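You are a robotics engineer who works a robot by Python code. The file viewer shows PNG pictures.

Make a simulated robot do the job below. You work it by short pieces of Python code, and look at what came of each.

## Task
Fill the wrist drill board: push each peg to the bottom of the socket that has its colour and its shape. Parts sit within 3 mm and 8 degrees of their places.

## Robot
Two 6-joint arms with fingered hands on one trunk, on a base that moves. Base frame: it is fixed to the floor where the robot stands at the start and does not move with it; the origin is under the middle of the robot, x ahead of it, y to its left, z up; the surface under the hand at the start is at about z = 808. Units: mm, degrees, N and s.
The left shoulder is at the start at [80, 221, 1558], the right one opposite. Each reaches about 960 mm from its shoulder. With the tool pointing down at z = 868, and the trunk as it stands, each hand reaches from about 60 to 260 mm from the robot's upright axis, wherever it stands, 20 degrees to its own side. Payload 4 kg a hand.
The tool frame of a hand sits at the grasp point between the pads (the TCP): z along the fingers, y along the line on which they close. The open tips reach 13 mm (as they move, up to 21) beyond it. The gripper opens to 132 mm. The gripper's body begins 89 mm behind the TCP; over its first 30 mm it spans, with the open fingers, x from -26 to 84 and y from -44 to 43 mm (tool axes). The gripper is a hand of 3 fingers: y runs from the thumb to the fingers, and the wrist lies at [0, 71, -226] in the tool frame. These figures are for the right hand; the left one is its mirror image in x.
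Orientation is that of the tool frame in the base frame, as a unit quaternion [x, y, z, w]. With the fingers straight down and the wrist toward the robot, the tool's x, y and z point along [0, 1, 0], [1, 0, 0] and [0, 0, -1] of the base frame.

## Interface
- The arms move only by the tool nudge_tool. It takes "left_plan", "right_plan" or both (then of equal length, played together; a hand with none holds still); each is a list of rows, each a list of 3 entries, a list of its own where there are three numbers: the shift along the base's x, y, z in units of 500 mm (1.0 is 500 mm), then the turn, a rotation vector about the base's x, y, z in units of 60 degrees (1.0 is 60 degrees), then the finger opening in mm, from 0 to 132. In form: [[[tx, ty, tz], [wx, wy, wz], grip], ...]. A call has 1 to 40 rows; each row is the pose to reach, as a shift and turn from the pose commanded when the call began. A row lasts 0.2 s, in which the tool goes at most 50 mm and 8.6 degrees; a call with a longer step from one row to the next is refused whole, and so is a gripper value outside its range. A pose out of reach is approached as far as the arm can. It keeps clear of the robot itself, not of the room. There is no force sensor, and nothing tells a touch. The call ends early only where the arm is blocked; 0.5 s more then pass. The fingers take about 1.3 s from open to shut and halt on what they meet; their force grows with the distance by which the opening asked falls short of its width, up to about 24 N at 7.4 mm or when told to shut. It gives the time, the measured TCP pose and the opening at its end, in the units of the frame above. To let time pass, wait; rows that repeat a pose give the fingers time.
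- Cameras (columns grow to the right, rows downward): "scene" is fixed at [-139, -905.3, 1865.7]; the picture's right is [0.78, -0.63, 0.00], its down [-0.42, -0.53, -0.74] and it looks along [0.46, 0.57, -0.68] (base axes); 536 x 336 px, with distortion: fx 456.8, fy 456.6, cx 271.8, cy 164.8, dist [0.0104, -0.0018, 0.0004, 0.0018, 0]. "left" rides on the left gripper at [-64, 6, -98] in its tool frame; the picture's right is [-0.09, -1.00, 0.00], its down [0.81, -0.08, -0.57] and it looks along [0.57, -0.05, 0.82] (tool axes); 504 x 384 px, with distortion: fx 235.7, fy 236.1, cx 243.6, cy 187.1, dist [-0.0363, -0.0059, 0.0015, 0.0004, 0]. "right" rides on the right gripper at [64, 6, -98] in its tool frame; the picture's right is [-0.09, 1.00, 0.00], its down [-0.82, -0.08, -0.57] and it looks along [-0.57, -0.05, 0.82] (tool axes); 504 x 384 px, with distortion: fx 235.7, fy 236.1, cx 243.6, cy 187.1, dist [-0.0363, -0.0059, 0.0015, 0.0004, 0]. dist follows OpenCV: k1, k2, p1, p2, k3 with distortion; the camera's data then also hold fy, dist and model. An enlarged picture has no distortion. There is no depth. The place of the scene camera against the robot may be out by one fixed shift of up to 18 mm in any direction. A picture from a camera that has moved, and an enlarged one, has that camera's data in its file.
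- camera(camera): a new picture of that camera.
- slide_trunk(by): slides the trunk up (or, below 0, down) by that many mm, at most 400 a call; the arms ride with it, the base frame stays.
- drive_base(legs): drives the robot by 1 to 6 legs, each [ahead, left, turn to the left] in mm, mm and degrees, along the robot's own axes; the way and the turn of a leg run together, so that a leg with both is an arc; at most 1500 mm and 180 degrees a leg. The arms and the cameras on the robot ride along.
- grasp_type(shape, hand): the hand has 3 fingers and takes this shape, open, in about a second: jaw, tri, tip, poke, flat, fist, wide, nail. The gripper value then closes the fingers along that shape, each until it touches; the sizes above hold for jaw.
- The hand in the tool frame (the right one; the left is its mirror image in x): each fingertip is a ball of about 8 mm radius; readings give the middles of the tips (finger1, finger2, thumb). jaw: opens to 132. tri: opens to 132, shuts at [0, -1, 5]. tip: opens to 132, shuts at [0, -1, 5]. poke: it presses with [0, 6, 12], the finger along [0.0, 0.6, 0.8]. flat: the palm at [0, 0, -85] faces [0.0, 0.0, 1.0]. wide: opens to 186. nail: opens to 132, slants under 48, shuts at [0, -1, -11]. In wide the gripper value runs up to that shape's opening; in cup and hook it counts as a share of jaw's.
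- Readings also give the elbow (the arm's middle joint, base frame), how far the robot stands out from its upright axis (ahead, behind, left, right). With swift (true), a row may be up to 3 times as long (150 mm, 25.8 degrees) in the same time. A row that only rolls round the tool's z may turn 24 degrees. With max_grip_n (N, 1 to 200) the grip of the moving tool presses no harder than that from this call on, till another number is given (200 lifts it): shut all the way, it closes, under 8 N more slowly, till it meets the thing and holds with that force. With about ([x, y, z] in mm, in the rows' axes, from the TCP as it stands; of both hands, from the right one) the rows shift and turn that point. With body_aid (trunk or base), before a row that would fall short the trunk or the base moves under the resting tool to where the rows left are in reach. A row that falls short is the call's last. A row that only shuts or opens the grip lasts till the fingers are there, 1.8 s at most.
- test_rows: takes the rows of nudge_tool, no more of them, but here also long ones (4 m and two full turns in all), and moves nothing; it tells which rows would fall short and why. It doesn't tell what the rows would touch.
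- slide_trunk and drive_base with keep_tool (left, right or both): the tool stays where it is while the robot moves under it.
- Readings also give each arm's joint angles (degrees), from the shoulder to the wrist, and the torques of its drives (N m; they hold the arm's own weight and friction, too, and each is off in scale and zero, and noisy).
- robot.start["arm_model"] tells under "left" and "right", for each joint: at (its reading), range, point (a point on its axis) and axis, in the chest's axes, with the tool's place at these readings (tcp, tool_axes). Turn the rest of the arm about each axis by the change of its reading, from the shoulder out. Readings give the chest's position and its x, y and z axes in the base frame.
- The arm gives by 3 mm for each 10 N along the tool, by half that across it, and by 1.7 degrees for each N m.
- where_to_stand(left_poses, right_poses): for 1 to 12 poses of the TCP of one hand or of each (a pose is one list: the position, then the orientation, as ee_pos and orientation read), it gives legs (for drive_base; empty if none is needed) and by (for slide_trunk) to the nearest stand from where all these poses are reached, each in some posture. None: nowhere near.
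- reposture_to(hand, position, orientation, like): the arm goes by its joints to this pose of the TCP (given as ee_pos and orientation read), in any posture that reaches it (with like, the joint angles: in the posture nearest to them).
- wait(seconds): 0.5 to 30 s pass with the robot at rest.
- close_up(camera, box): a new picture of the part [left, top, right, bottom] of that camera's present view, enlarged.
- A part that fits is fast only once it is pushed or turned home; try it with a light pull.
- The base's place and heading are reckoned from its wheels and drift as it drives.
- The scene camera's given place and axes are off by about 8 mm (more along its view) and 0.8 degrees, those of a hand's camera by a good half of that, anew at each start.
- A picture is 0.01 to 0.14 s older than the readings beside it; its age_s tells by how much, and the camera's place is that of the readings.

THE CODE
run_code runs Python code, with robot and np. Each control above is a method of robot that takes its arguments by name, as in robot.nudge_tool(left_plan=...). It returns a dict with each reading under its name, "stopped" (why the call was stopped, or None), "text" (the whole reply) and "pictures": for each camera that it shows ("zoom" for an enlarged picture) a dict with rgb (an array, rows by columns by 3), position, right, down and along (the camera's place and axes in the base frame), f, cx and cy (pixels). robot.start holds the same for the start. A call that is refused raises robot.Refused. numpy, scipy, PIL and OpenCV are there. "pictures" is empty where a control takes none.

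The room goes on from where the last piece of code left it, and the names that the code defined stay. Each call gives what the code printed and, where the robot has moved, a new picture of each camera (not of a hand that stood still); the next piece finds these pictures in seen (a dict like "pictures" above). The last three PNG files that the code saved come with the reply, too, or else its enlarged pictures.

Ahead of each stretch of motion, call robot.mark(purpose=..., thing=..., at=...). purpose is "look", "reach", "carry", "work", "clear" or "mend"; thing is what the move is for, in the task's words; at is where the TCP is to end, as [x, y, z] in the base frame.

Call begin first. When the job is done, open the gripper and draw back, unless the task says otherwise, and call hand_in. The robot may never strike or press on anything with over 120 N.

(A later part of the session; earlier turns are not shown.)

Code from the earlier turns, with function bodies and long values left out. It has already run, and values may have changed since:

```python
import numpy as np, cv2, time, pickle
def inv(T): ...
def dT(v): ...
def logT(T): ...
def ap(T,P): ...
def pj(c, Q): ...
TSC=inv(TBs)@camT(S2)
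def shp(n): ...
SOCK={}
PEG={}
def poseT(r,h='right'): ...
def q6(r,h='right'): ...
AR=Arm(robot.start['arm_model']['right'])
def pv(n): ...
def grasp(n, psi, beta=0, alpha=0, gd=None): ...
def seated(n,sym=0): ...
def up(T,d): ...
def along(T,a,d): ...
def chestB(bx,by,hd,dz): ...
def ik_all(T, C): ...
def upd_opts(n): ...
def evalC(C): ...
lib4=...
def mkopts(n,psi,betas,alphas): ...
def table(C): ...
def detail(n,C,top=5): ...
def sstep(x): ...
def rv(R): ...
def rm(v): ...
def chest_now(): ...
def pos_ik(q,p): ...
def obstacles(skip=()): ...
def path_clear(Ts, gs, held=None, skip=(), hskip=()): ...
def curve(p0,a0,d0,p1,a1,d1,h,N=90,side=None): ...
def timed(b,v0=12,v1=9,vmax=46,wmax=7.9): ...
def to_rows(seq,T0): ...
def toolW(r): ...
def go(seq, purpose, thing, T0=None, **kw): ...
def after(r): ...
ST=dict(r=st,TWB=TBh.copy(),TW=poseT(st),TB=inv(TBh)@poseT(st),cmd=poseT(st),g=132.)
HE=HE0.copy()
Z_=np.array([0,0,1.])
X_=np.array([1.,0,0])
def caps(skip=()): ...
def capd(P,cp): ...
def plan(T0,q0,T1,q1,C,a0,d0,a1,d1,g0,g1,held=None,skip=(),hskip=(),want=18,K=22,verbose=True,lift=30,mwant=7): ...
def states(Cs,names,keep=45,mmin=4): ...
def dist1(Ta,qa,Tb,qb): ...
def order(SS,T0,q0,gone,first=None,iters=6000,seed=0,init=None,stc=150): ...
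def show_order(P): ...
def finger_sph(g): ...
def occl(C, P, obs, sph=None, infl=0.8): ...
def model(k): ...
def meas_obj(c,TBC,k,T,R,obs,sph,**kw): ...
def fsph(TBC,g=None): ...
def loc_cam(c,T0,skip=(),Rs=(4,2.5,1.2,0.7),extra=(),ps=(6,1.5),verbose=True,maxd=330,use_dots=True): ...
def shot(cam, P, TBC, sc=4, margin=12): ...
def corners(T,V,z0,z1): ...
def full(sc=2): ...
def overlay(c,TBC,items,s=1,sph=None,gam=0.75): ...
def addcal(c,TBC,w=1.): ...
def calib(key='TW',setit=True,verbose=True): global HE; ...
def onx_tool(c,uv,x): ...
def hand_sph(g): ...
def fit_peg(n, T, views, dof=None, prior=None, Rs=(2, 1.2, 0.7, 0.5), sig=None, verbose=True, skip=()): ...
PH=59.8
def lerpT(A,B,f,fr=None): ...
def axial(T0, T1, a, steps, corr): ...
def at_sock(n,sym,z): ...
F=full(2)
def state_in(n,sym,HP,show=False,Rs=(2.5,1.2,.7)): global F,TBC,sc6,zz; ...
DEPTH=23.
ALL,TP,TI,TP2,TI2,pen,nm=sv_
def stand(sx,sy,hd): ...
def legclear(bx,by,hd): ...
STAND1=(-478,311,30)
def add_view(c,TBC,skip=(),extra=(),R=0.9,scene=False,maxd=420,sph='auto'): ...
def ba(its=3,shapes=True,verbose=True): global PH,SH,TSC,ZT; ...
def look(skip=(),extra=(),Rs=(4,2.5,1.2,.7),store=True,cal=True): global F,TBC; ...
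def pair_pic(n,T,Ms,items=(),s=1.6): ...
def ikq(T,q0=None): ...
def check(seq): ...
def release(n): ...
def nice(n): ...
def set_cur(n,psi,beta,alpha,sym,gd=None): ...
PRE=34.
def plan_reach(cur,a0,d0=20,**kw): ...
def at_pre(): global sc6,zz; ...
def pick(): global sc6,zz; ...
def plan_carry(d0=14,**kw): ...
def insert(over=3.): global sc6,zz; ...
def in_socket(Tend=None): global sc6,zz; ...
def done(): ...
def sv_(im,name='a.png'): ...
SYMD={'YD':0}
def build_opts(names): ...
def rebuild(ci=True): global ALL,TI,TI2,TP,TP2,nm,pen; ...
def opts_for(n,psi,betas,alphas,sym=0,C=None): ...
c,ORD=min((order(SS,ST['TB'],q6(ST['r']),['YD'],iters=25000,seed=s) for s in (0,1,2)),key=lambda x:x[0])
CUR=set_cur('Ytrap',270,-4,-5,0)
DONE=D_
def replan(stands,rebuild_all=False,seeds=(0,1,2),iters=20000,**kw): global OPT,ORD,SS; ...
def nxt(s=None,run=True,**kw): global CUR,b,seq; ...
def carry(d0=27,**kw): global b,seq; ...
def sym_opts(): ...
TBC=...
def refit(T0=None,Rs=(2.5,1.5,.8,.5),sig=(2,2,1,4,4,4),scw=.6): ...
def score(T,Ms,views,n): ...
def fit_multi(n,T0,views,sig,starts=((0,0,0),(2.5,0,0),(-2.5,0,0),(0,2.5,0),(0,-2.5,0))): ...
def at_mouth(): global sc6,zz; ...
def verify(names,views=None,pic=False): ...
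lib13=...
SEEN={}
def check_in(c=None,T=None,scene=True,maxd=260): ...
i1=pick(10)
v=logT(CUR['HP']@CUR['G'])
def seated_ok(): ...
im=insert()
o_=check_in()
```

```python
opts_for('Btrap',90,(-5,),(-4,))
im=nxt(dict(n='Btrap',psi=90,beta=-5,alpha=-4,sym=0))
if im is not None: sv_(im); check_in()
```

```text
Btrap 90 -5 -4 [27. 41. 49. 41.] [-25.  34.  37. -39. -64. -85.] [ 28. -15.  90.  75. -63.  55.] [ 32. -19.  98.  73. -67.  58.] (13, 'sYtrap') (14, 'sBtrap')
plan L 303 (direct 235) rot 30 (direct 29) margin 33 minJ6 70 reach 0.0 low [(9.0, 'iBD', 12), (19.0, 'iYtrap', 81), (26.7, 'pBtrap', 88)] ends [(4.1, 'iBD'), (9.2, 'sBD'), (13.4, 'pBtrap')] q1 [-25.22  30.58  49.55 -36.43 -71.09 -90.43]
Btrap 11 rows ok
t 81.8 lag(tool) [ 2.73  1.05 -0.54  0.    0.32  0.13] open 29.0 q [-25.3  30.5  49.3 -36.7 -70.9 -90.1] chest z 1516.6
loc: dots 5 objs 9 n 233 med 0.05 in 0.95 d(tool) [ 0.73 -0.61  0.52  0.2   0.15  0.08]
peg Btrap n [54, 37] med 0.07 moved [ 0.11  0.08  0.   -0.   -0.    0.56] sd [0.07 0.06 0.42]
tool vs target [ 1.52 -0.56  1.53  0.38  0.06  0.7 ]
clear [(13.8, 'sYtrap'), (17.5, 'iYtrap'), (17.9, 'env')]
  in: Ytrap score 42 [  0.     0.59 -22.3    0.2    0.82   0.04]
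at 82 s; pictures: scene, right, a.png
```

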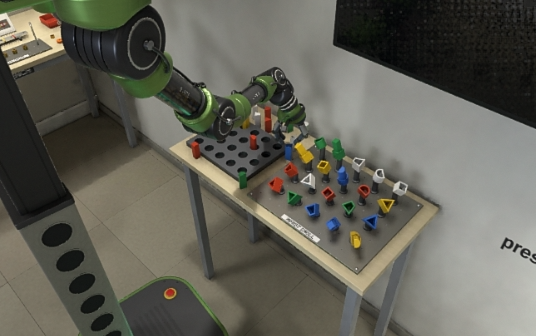

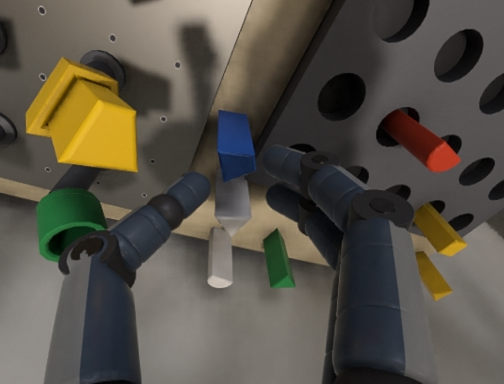

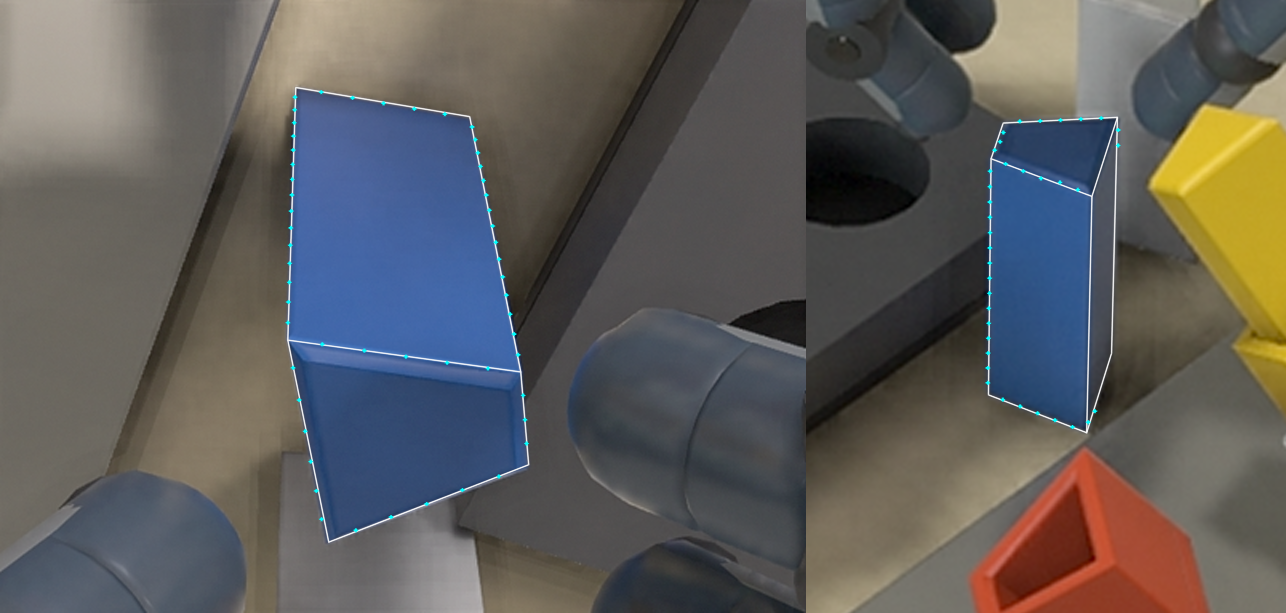

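```python
sv_(pick(10))
```

```text
t 84.3 lag(tool) [ 1.6  -0.79  1.34 -0.21  0.23 -0.13] open 14.6 q [-25.   34.2  37.5 -38.1 -63.4 -85.8] chest z 1516.6
[[11.9, 17.2, 6.7], [-12.6, 8.7, 5.6], [0.1, -19.0, 4.3]] w 17.4
loc: dots 4 objs 8 n 145 med 0.04 in 0.99 d(tool) [ 0.48  0.95 -1.3  -0.01  0.09  0.03]
tool vs target [-1.37 -0.32  0.07 -0.37 -0.2  -0.3 ]
peg Btrap n [48, 33] med 0.06 moved [-0.88 -1.43  0.62  0.61 -0.28  2.21] sd [0.19 0.06 0.26 0.11 0.2  0.49]
in hand [ 2.24 -1.28 -0.88 -0.43  0.07 -1.86]
at 84 s; pictures: scene, right, a.png
```

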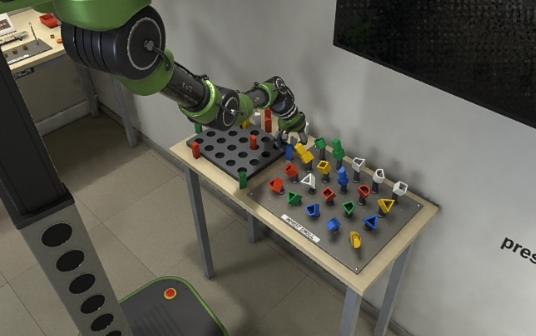

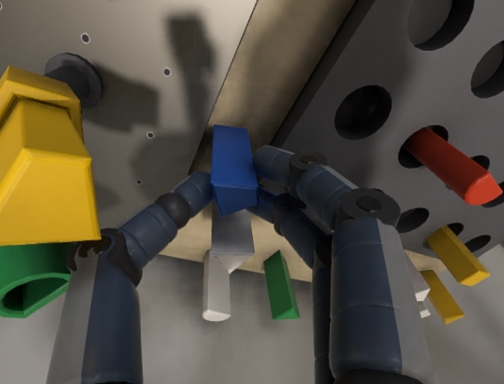

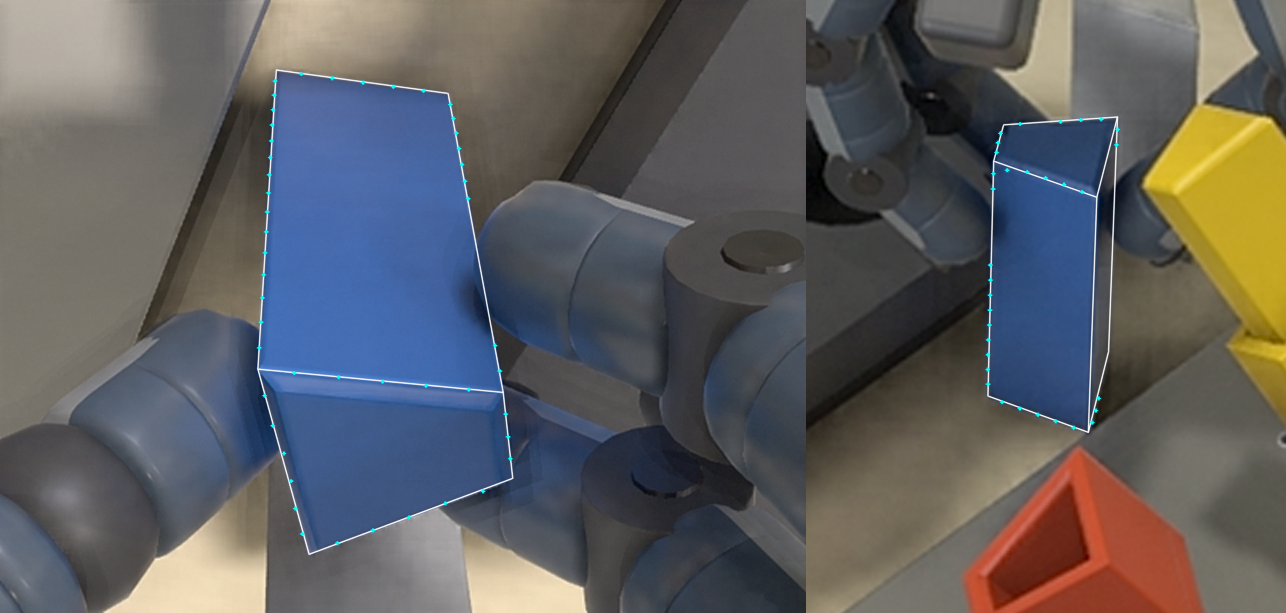

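```python
im=carry()
if im is not None: sv_(im); print(ST['r']['right_fingertips']); check_in()
```

```text
margins 42 50
plan L 401 (direct 315) rot 255 (direct 111) margin 25 minJ6 63 reach 0.0 low [(15.5, 'hsGtri', 79), (16.8, 'hsBtrap', 85), (17.1, 'iYtrap', 14)] ends [(-2.4, 'henv'), (9.0, 'hsBtrap'), (16.5, 'sYtrap')] q1 [ 31.38 -18.71  96.68  74.77 -65.54  57.82]
35 rows ok
t 92.4 lag(tool) [ 1.07  2.06 -1.83 -0.43  0.18 -0.17] open 12.6 q [ 31.1 -18.6  97.1  74.  -65.3  58.6] chest z 1516.3
loc: dots 18 objs 10 n 234 med 0.09 in 0.92 d(tool) [ 0.3  -0.23  0.04 -0.    0.05  0.02]
peg Btrap n [44, 41] med 0.03 moved [-0.01 -0.    0.01 -0.03  0.04  0.09] sd [0.15 0.07 0.25 0.12 0.17 0.35]
scores [44, 44, 43, 43, 43, 43] moved [-0.58  0.55 -0.19 -0.54 -1.45  9.22]
peg in socket [-1.31  0.49  9.52 -0.27 -1.45  9.31]
[[12.1, 15.3, 5.0], [-12.1, 5.1, 4.8], [-0.5, -16.8, 2.9]]
  in: Bsq score 30 [  0.45   0.19 -22.06  -0.1   -0.24   0.23]
at 92 s; pictures: scene, right, a.png
```

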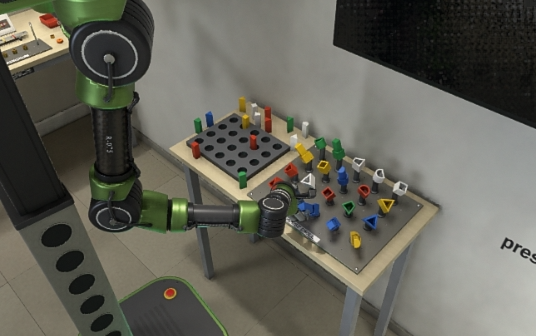

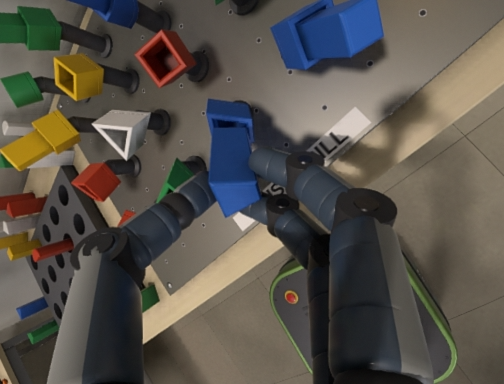

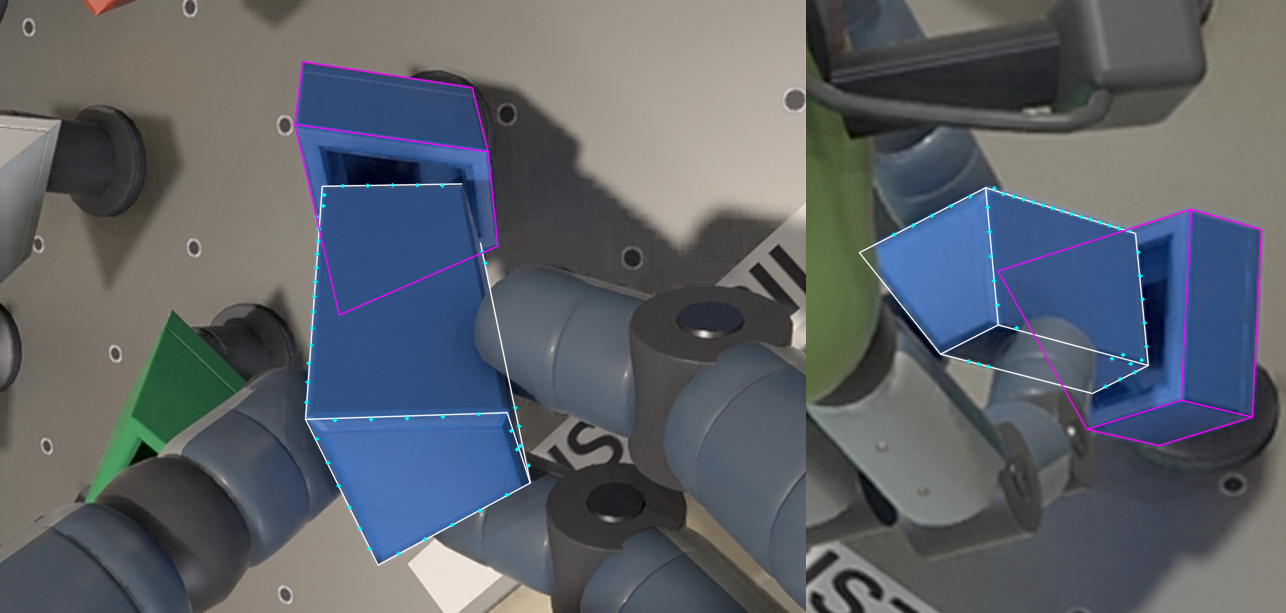

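```python
lib13+=r'''
def insert(over=3.):
    n=CUR['n'];HP=CUR['HP'];sym=CUR['sym']; a=SOCK[n][:3,2]; ze=-DEPTH-over; v=logT(inv(at_sock(n,sym,0))@CUR['T']); z0=v[2]; lat=np.linalg.norm(v[:2]); rot=np.linalg.norm(v[3:])
    if rot>6: k=int(np.ceil(rot/7)); zs=list(np.linspace(z0,min(4.5,z0-1),k+1)[1:])+[2,-1]; cs=list(np.arange(1,k+1)/k)
    elif lat>2.5: zs=[min(6,z0-.7),3.5,.5]; cs=[1]
    else: zs=[min(5,z0-1),1]; cs=[1]
    zs+=[-4,-10,-16,-22,ze]; cs+=[1]*(len(zs)-len(cs))
    Ts=[at_sock(n,sym,0)@dT([*(v[:2]*(1-c)),z,*(v[3:]*(1-c))])@inv(HP) for z,c in zip(zs,cs)]
    tq=np.array(ST['r']['right_joint torques']); lag0=logT(inv(ST['cmd'])@ST['TW'])
    r=go([(T,0) for T in Ts],'work',nice(n)); print('dtq',np.array(r['right_joint torques'])-tq,'give',(logT(inv(ST['cmd'])@ST['TW'])-lag0)[:3])
    return in_socket(Ts[-1])
'''
open('lib13.py','w').write(lib13);exec(lib13)
sv_(insert()); print(ST['r']['right_fingertips'])
```

```text
t 94.9 lag(tool) [ 0.71  1.67 -4.6  -0.47  0.33 -0.06] open 12.2 q [ 26.9 -16.2  89.3  82.3 -54.8  57.9] chest z 1516.8
dtq [ 0.25  0.8   0.01 -0.63 -0.48 -0.18  0.16] give [-0.36 -0.39 -2.78]
loc: dots 14 objs 14 n 280 med 0.08 in 0.94 d(tool) [ 0.19  0.56  0.66  0.07 -0.03  0.02]
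tool vs target [-0.74  0.68 -2.14  0.03  0.05  0.11]
peg Btrap n [31, 19] med 0.05 moved [-0.48 -0.11  0.82 -0.27  0.23  0.11] sd [0.41 0.19 0.31 0.35 0.7  0.47]
PEG IN SOCKET [  0.04   0.14 -22.95  -0.28   0.3   -0.  ]
[[12.1, 15.3, 5.0], [-12.1, 5.1, 4.8], [-0.2, -16.2, 3.1]]
at 95 s; pictures: scene, right, a.png
```

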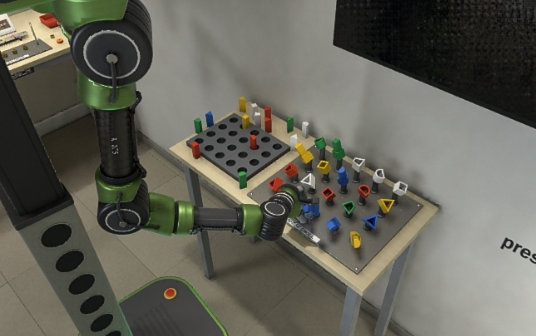

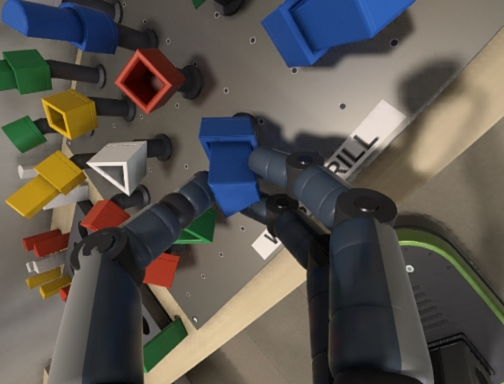

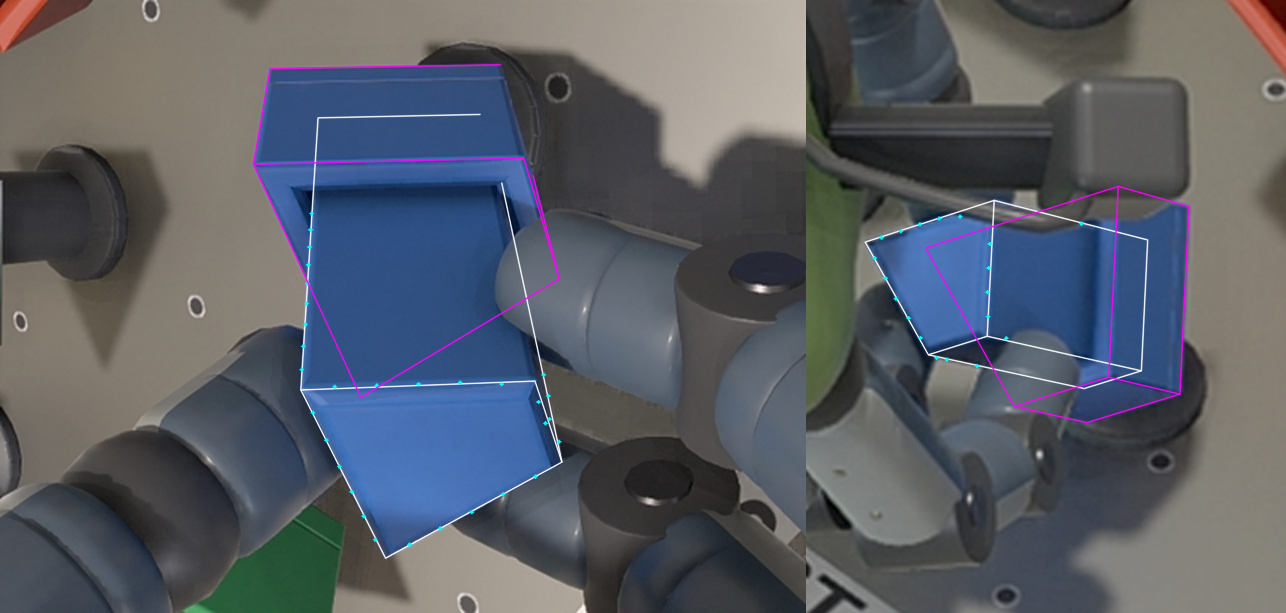

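```python
done()
lib13+=r'''
def dist1(Ta,qa,Tb,qb):
    dp=np.linalg.norm(Ta[:,None,:3,3]-Tb[None,:,:3,3],axis=-1); s=np.linspace(0,1,5)
    Q=qa[:,None,None]+(qb[None,:,None]-qa[:,None,None])*s[:,None]; R=AR.fk(Q.reshape(-1,6))[0].reshape(len(qa),len(qb),5,3,3)
    tr=np.einsum('abkij,abkij->abk',R[:,:,1:],R[:,:,:-1]); rot=np.degrees(np.arccos(np.clip((tr-1)/2,-1,1))).sum(-1)
    return dp+3.0*rot+0.4*np.linalg.norm(qa[:,None,3:]-qb[None,:,3:],axis=-1)
'''
open('lib13.py','w').write(lib13);exec(lib13)
_rb=rebuild
def rebuild():
    global pen
    _rb(); pen=pen+np.array([1.2*(shp(l['n'])=='trap' and l['psi']==90) for l in ALL])
replan([chest_now(),chestB(*STAND1,0)])
```

```text
t 96.0 lag(tool) [ 0.44  1.24 -3.29 -0.5   0.35  0.03] open 35.7 q [ 26.9 -16.1  89.1  82.3 -54.7  57.8] chest z 1515.9
{}
21272.181853803813
RD st 0 psi 0 b 0 a -4 sym 0 m 18 [-28  31  44  36 -59 107] [ 25  34  42  53 -90  53] env 19 76 ['Bsq'] []
Rtri st 1 psi 90 b 0 a -4 sym 0 m 20 [  6  17  57  35 -86  69] [-34 -31  98 -14 -83  91] env 14 26 [] []
Rsq st 1 psi 90 b 0 a -4 sym 0 m 11 [-30  -1  81  32 -96  63] [ 77 -20 104   4 -93 -33] env 18 57 [] []
WD st 1 psi 180 b -15 a -4 sym 0 m 13 [  7  16  58 -37 -86 -44] [ 74  34  36  49 -96  86] env 8 9 [] []
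Ysq st 1 psi 0 b 0 a -4 sym 0 m 26 [ -5   9  69  34 -61 111] [ 45 -18 105  24 -81  61] env 19 76 [] []
Gtrap st 1 psi 90 b -10 a -4 sym 0 m 7 [-24  13  62  35 -56 130] [  88   -6   91    2 -103  -43] env 16 57 [] []
Gtri st 1 psi 210 b -10 a -4 sym 240 m 14 [  1  21  50 -33 -90 -41] [ 59 -44 107  17 -56  16] env 15 34 [] []
GD st 1 psi 0 b 10 a -4 sym 0 m 7 [  20  -29  102   26 -100   28] [   4   10   66  -66  -89 -102] env 20 46 [] []
Wsq st 1 psi 180 b 0 a -4 sym 0 m 7 [-13  28  41 -39 -60 -95] [  79   29   48   14  -62 -164] env 17 30 [] []
Rtrap st 1 psi 270 b 0 a -4 sym 0 m 25 [ -8  31  35 -38 -72 -73] [ -1 -25 103  -8 -83  71] env 12 47 ['Wsq'] []
Wtrap st 1 psi 90 b 0 a -4 sym 0 m 23 [  1  22  50  36 -82  71] [  46    2   89  -33  -74 -106] env 14 8 ['Rtri', 'Ysq'] []
Ytri st 1 psi 210 b -10 a -4 sym 0 m 6 [-17  34  29 -43 -55 -73] [  93   15   63   29  -61 -166] env 22 68 [] []
Wtri st 1 psi 210 b 0 a -4 sym 0 m 25 [  10    1   78  -35  -65 -106] [ 17 -36 101 -81 -52 -59] env 18 57 [] []
Btri st 1 psi 210 b 0 a 2 sym 240 m 9 [-35  22  48 -44 -75 -77] [  95   23   49   -3 -101  -80] env 18 53 ['Gtrap'] []
at 96 s; pictures: scene, right
```

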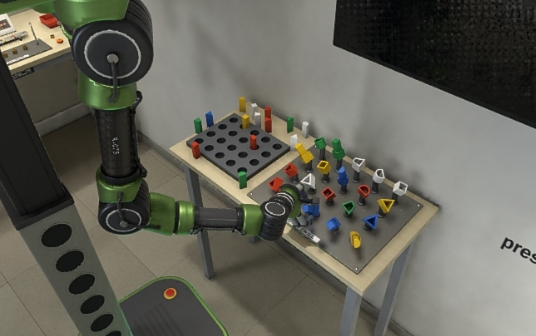

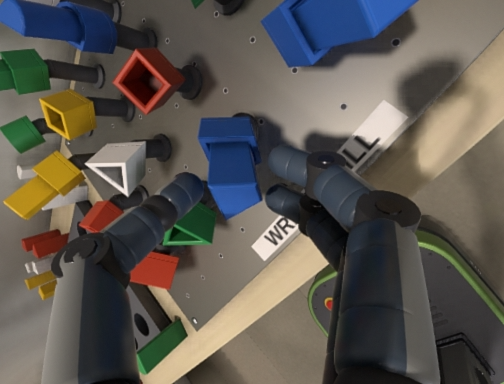

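```python
lib4=lib4.replace("lat=2.0 if psi==0 else -2.0","lat=3.0 if psi==0 else -3.0")
open('lib4.py','w').write(lib4)
src=lib4[lib4.index('def grasp('):lib4.index('KN=dict')]; exec(src)
print(grasp('RD',0,0,-4)[1:])
im=nxt()
if im is not None: sv_(im)
```

```text
(np.float64(19.92), np.float64(33.56))
plan L 429 (direct 372) rot 60 (direct 59) margin 34 minJ6 55 reach 0.0 low [(18.3, 'iBtrap', 12), (21.8, 'pRD', 88), (27.7, 'sRtri', 52)] ends [(6.5, 'iBtrap'), (13.2, 'sBtrap'), (14.0, 'pRD')] q1 [-28.37  28.46  53.83  33.42 -65.67 111.73]
RD 13 rows ok
t 99.2 lag(tool) [-2.22  0.57 -0.68 -0.14  0.23  0.08] open 32.6 q [-28.3  28.6  53.5  33.9 -65.4 111.5] chest z 1515.9
loc: dots 5 objs 7 n 127 med 0.07 in 0.94 d(tool) [ 0.72 -0.2   1.42 -0.02 -0.11 -0.09]
peg RD n [33, 29] med 0.05 moved [ 0.02  0.03 -0.17  0.    0.    0.52] sd [0.04 0.09 0.17 0.51]
tool vs target [ 0.88 -1.3   2.45  0.35 -0.22  0.41]
clear [(18.7, 'env')]
at 99 s; pictures: scene, right, a.png
```

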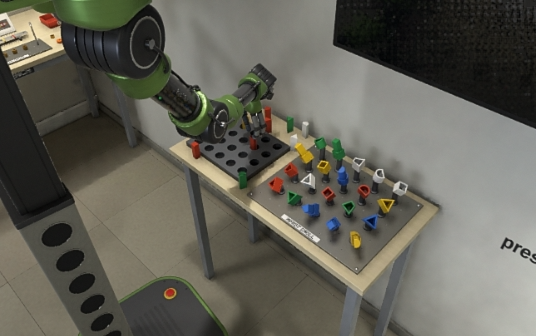

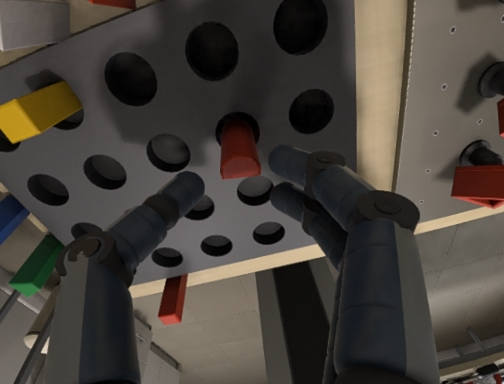

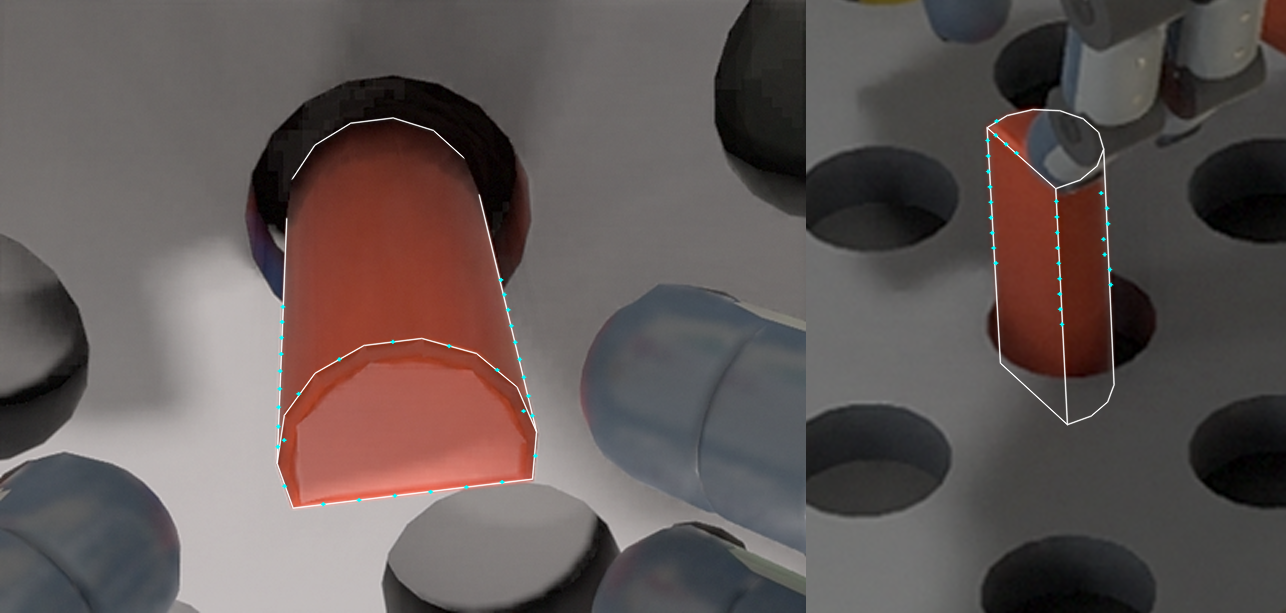

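```python
sv_(pick(7))
```

```text
t 102.5 lag(tool) [-2.26  0.94 -0.21 -0.25  0.04 -0.08] open 16.1 q [-28.4  30.5  44.9  35.5 -60.1 107. ] chest z 1515.9
[[11.4, 14.3, 5.4], [-11.2, 16.4, 5.4], [0.3, -16.8, 4.0]] w 19.9
loc: dots 4 objs 3 n 52 med 0.04 in 0.94 d(tool) [-0.41 -0.33  0.47  0.    0.22 -0.09]
tool vs target [-1.09  0.37 -0.36 -0.08  0.09 -0.13]
peg RD n [18, 19] med 0.03 moved [ 0.1  -0.6   1.63 -0.03  0.86  4.19] sd [0.28 0.24 0.14 0.54 0.65 0.65]
in hand [ 0.36 -0.04 -1.28  0.94  0.17 -4.05]
at 102 s; pictures: scene, right, a.png
```

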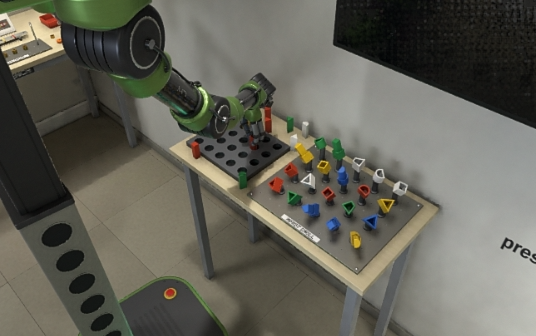

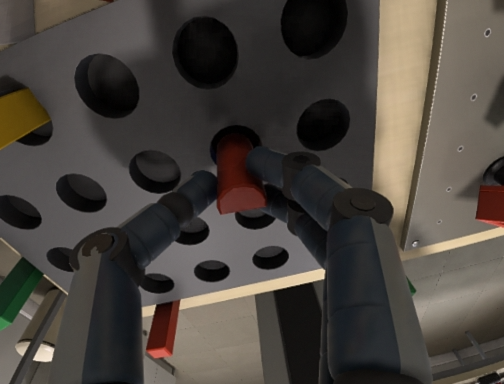

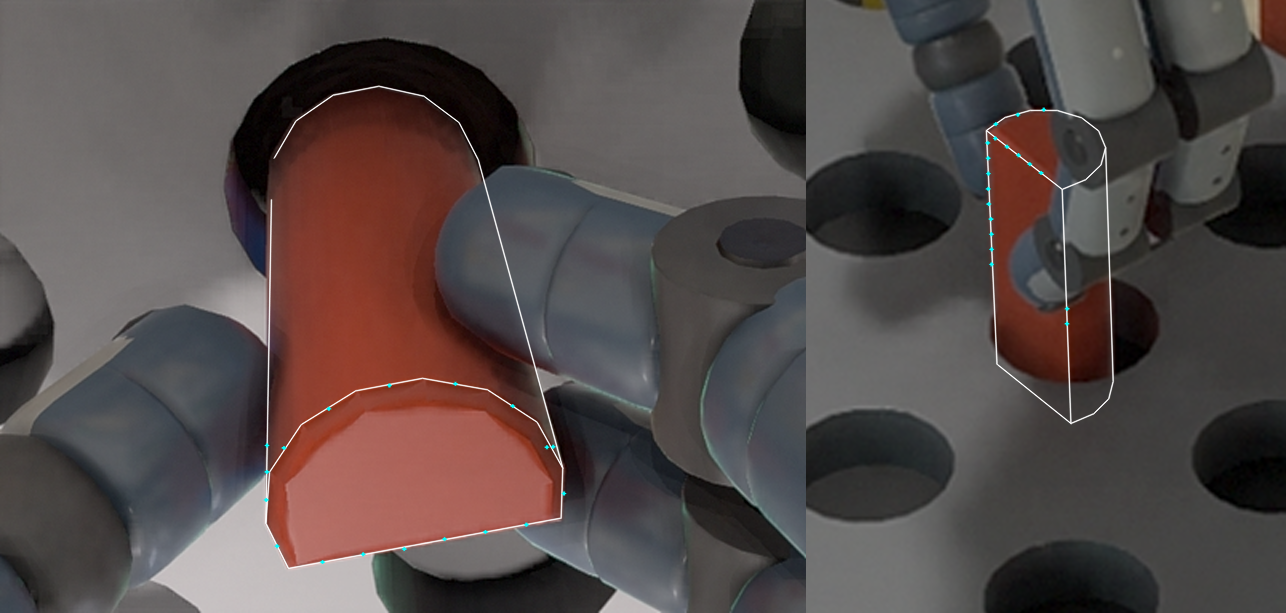

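```python
im=carry()
if im is not None: sv_(im); print(ST['r']['right_fingertips']); check_in()
```

```text
margins 22 27
plan L 505 (direct 452) rot 26 (direct 22) margin 16 minJ6 60 reach 0.0 low [(19.0, 'hsRD', 88), (22.1, 'henv', 12), (24.1, 'hsRsq', 69)] ends [(-8.8, 'henv'), (9.0, 'hsRD'), (20.3, 'env')] q1 [ 25.74  28.82  55.2   54.06 -93.2   63.02]
15 rows ok
t 106.8 lag(tool) [-1.69  1.54 -0.67 -0.32  0.11  0.07] open 15.9 q [ 25.6  28.9  55.4  54.  -93.2  63.3] chest z 1516.3
loc: dots 20 objs 15 n 335 med 0.10 in 0.90 d(tool) [-0.8   0.6  -0.86  0.14 -0.07  0.  ]
peg RD n [32, 35] med 0.06 moved [ 0.    0.   -0.    0.   -0.    0.05] sd [0.06 0.09 0.16 0.18 0.15 0.79]
scores [26, 26, 26, 26, 26, 14] moved [ 0.41 -0.08 -0.1  -0.09 -0.55  1.96]
peg in socket [ 1.96 -0.31  9.97 -0.3  -0.49  1.75]
[[12.7, 13.1, 4.9], [-12.2, 14.8, 5.2], [0.3, -16.7, 4.1]]
  in: Bsq score 32 [ -1.13  -0.16 -21.8   -1.12   1.36   0.2 ]
  in: BD score 23 [ -0.89   2.76 -22.4    2.46   0.72  -0.97]
at 107 s; pictures: scene, right, a.png
```

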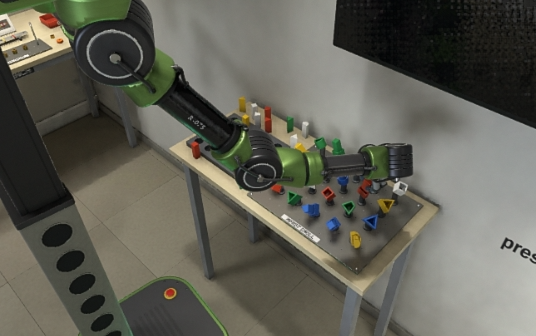

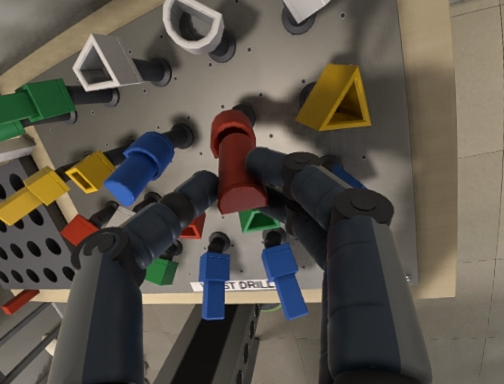

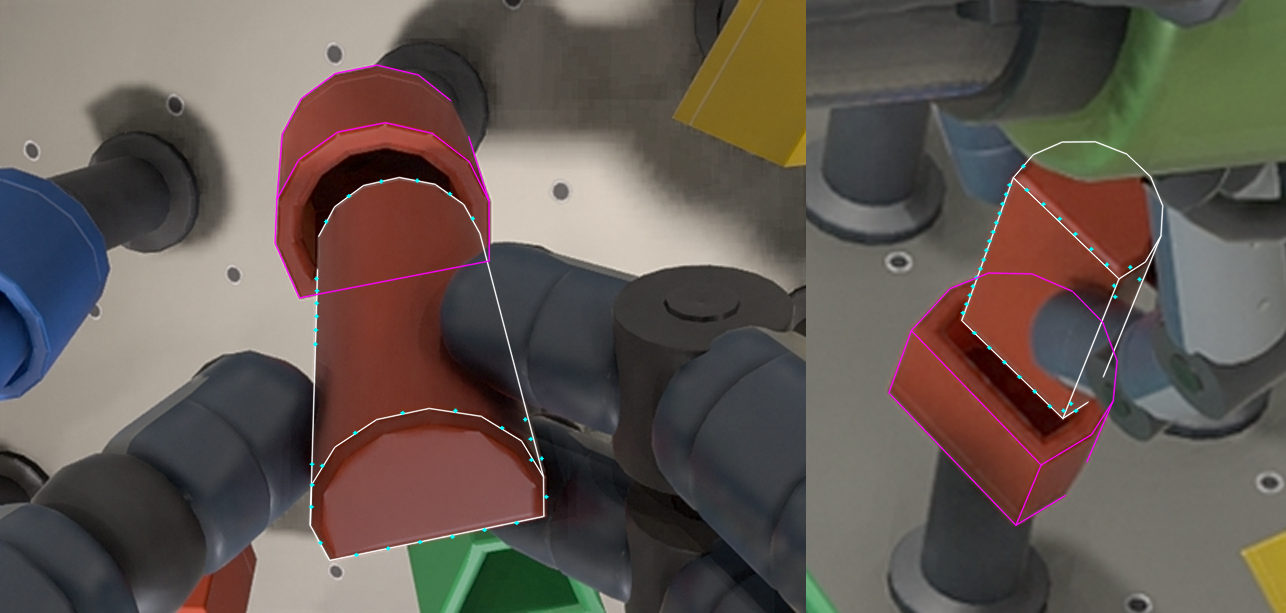

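```python
sv_(insert()); print(ST['r']['right_fingertips'])
```

```text
t 108.6 lag(tool) [-1.35  2.52 -3.06 -0.44  0.15 -0.15] open 16.0 q [ 24.3  31.9  44.6  55.1 -86.8  59. ] chest z 1515.8
dtq [-1.34 -0.99  0.25 -0.73 -0.15  0.48 -0.16] give [ 0.34  0.98 -2.39]
loc: dots 20 objs 16 n 376 med 0.10 in 0.92 d(tool) [-0.17 -0.21 -0.48  0.04  0.02  0.05]
tool vs target [ 0.89  0.11 -2.01 -0.22  0.13 -0.17]
peg RD n [19, 18] med 0.05 moved [ 0.05 -0.42  1.26 -1.51  1.02 -0.5 ] sd [0.23 0.47 0.19 0.88 0.57 0.89]
PEG IN SOCKET [ -0.23  -0.23 -22.71  -1.41   0.78  -0.33]
[[11.5, 13.6, 5.7], [-12.2, 14.8, 5.2], [0.3, -16.7, 4.1]]
at 109 s; pictures: scene, right, a.png
```

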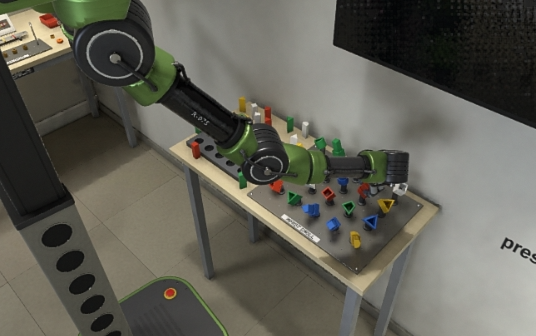

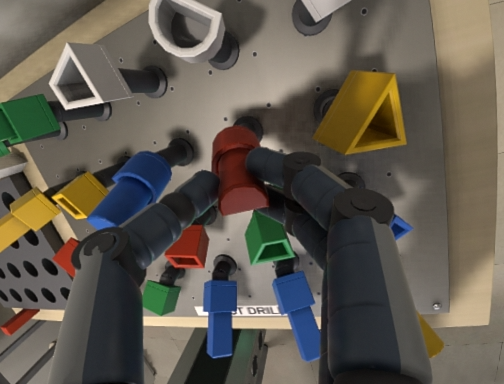

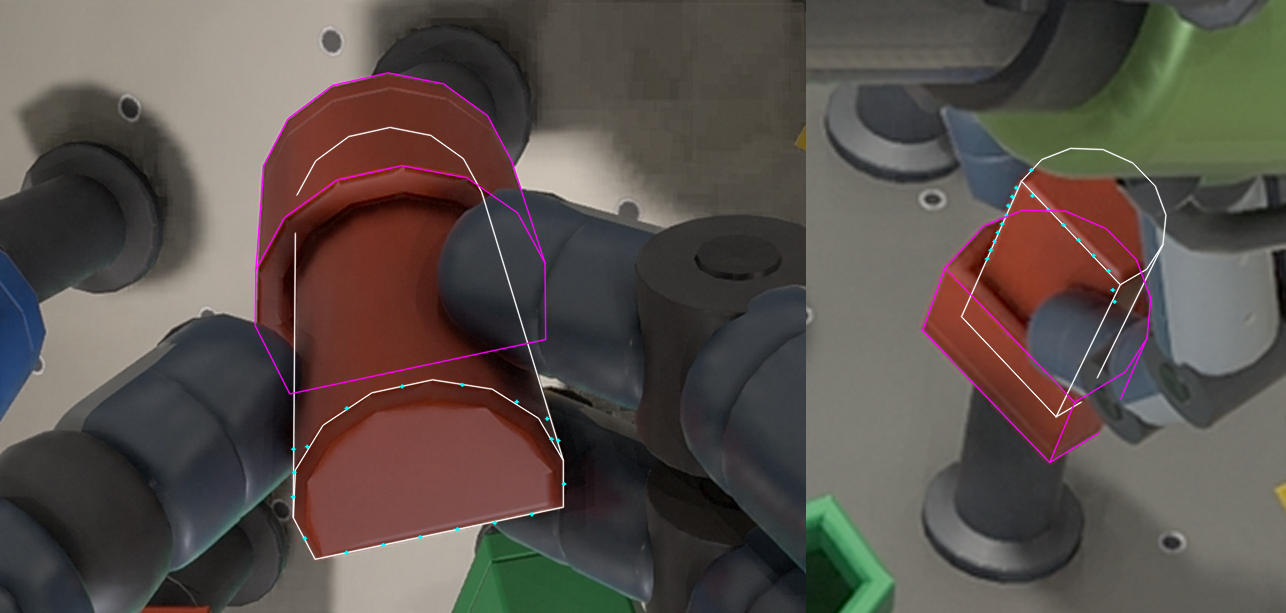

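```python
done()
C_now=chest_now(); Cw=chestB(*STAND1,0)
xy=ST['r']['robot x, y, heading']; B0=inv(ST['TWB'])@dT([xy[0],xy[1],0,0,0,xy[2]]); print('base now',logT(B0))
turn=37.2; sh=lambda C:ap(C,AR.p[0]); print('shoulder now',sh(C_now),'want',sh(Cw))
Rz=dT([0,0,0,0,0,turn]); sb=ap(inv(B0),sh(C_now)); want=ap(inv(B0),sh(Cw)); disp=(want-ap(Rz,sb))[:2]
B1=B0@dT([*disp,0,0,0,turn]); print('disp',disp,'base then',logT(B1),'leg clear',legclear(*logT(B1)[[0,1,5]]))
h=np.radians(turn/2)*0.85; leg=np.array([[np.cos(h),np.sin(h)],[-np.sin(h),np.cos(h)]])@disp/np.sinc(np.radians(turn/2)/np.pi); print('leg',leg)
M_=B1@inv(B0)
s=[s for s in ORD if s['l']['n'] not in DONE][0]; l=s['l']; NX=set_cur(l['n'],l['psi'],l['beta'],l['alpha'],l['sym']); print(NX['n'])
Tpre=up(PEG[NX['n']]@NX['G'],PRE)
for hh in (70,85):
    Tr=up(inv(M_)@along(up(Tpre,hh),X_,-15),-42); q1,m=ikq(Tr); print(Tr[:3,3],q1,m)
    Ts=np.array([B0@dT([*(disp*f),0,0,0,turn*f])@inv(B0)@up(Tr,42) for f in np.linspace(0,1,21)])
    cl=path_clear(Ts,[30]*21); print(sorted((round(float(d.min())),k) for k,d in cl.items())[:3])
    b=plan(ST['TB'],q6(ST['r']),Tr,q1,C_now,SOCK['RD'][:3,2],27,Z_,0,ST['g'],NX['o'])
Lh=inv(ST['TWB'])@poseT(ST['r'],'left'); print('left hand',Lh[:3,3],(M_@Lh)[:3,3])
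```

```text
t 110.0 lag(tool) [-0.51  1.7  -1.47 -0.55  0.15 -0.17] open 40.9 q [ 24.2  32.   44.3  55.1 -86.6  58.7] chest z 1515.9
base now [-581.06  319.75 -809.08    0.01   -0.02   -6.95]
shoulder now [-523.53   94.2   812.03] want [-294.26  155.35  853.4 ]
disp [106.59  -6.97] base then [-476.09  299.94 -809.05    0.01   -0.02   30.25] leg clear 76
leg [102.45 -36.38]
Rtri
[-82.25  50.88 105.56] [   5.28   11.41   83.1    35.77 -101.52   81.33] 13.483581688975818
[(20, 'env'), (28, 'iYtrap')]
plan L 219 (direct 178) rot 27 (direct 27) margin 13 minJ6 87 reach 0.0 low [(13.0, 'iRD', 12), (34.4, 'sYtri', 12), (35.0, 'iBD', 42)] ends [(5.6, 'iRD'), (12.5, 'sRD'), (12.8, 'sYtri')] q1 [   5.29   11.4    83.11   35.77 -101.52   81.32]
[-82.25  50.88 120.56] [   5.29   11.38   85.64   36.1  -103.55   82.83] 11.449266136908122
[(18, 'env')]
plan L 217 (direct 180) rot 27 (direct 27) margin 11 minJ6 87 reach 0.0 low [(12.9, 'iRD', 12), (34.2, 'sYtri', 12), (35.2, 'iBD', 43)] ends [(5.6, 'iRD'), (12.5, 'sRD'), (12.8, 'sYtri')] q1 [   5.3    11.36   85.66   36.09 -103.55   82.82]
left hand [-148.66  972.37  174.62] [-526.45 1081.38  174.51]
at 110 s; pictures: scene, right
```

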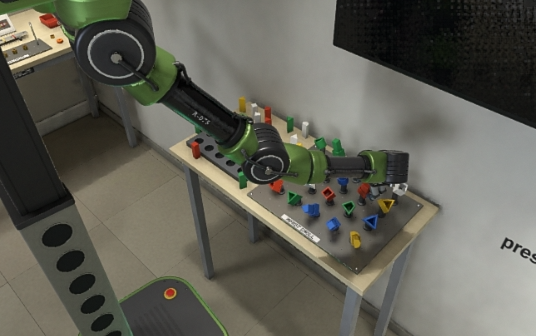

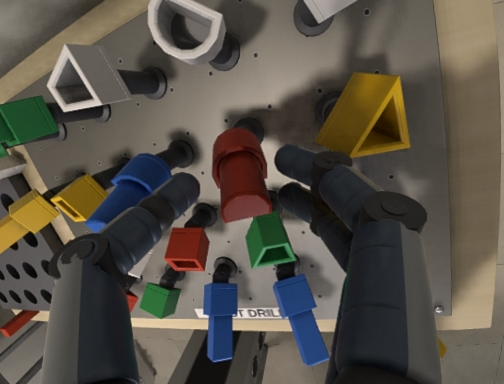

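```python
Tr=up(inv(M_)@along(up(Tpre,78),X_,-35),-42); q1,m=ikq(Tr)
Ts=np.array([B0@dT([*(disp*f),0,0,0,turn*f])@inv(B0)@up(Tr,42) for f in np.linspace(0,1,21)])
cl=path_clear(Ts,[30]*21); print(sorted((round(float(d.min())),k) for k,d in cl.items())[:3],m)
b=plan(ST['TB'],q6(ST['r']),Tr,q1,C_now,SOCK['RD'][:3,2],27,Z_,0,ST['g'],NX['o']); seq=timed(b)
assert check(seq)
go(seq,'clear','red D peg')
robot.mark(purpose='reach',thing=nice('Rtri'),at=[float(x) for x in (ST['TWB']@Ts[-1])[:3,3]])
r=robot.slide_trunk(by=42); after(r)
r=robot.drive_base(legs=[[float(leg[0]),float(leg[1]),turn]]); print(r['stopped'],r['robot x, y, heading']); ST['cmd']=poseT(r); after(r)
print('hand vs planned',logT(inv(Ts[-1])@ST['TB']),'shoulder',sh(chest_now()))
```

```text
[(38, 'env'), (40, 'iYtrap')] 12.359346574023974
plan L 236 (direct 198) rot 27 (direct 27) margin 12 minJ6 87 reach 0.0 low [(13.0, 'iRD', 12), (34.4, 'sYtri', 12), (36.2, 'iBD', 39)] ends [(5.6, 'iRD'), (12.5, 'sRD'), (12.8, 'sYtri')] q1 [   4.19    8.51   88.18   36.12 -102.64   83.53]
t 112.3 lag(tool) [-3.11  0.7  -1.88 -0.18 -0.1   0.15] open 25.7 q [   4.3    8.4   88.3   36.4 -102.9   83.9] chest z 1516.6
t 113.4 lag(tool) [ -3.81   3.71 -42.67  -0.17  -0.21   0.03] open 25.8 q [   4.4    8.4   88.3   36.5 -102.9   83.9] chest z 1557.1
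None [105.3, -2.1, 36.5]
t 115.7 lag(tool) [0. 0. 0. 0. 0. 0.] open 25.8 q [   4.4    8.2   88.7   36.5 -102.9   83.9] chest z 1557.4
hand vs planned [-3.02  4.13 -0.49  0.49  0.11  1.22] shoulder [-297.6   153.43  851.45]
at 116 s; pictures: scene, right, left
```

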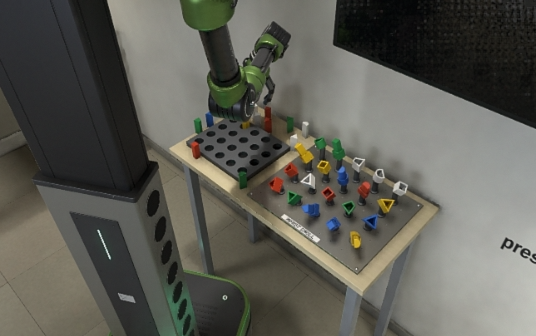

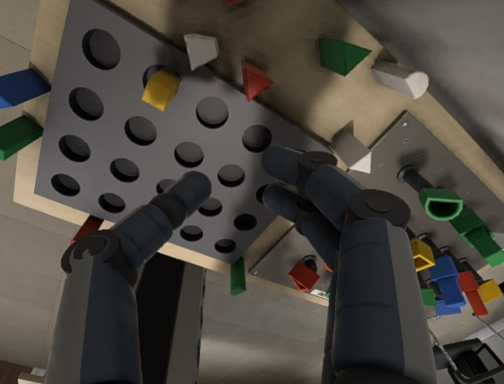

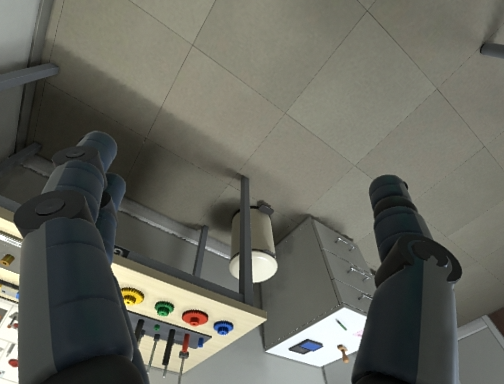

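```python
F=full(2); T0=ST['TB']@HE
TBC=loc_cam(F,T0,Rs=(10,8,6,4,2.5,1.2,.7),ps=(15,2),use_dots=False); TBC=loc_cam(F,TBC,Rs=(1.5,.7))
sv_(overlay(F,TBC,[o for o in obstacles() if ap(inv(TBC),o[1][:3,3])[2]>60],1.3,gam=.6))
```

```text
loc: dots 0 objs 7 n 167 med 0.07 in 0.98 d(tool) [ 2.9  -2.75  0.79 -0.14 -0.23 -0.47]
loc: dots 11 objs 7 n 188 med 0.08 in 0.98 d(tool) [-0.1   0.39 -0.27  0.15  0.05  0.02]
at 116 s; pictures: a.png
```

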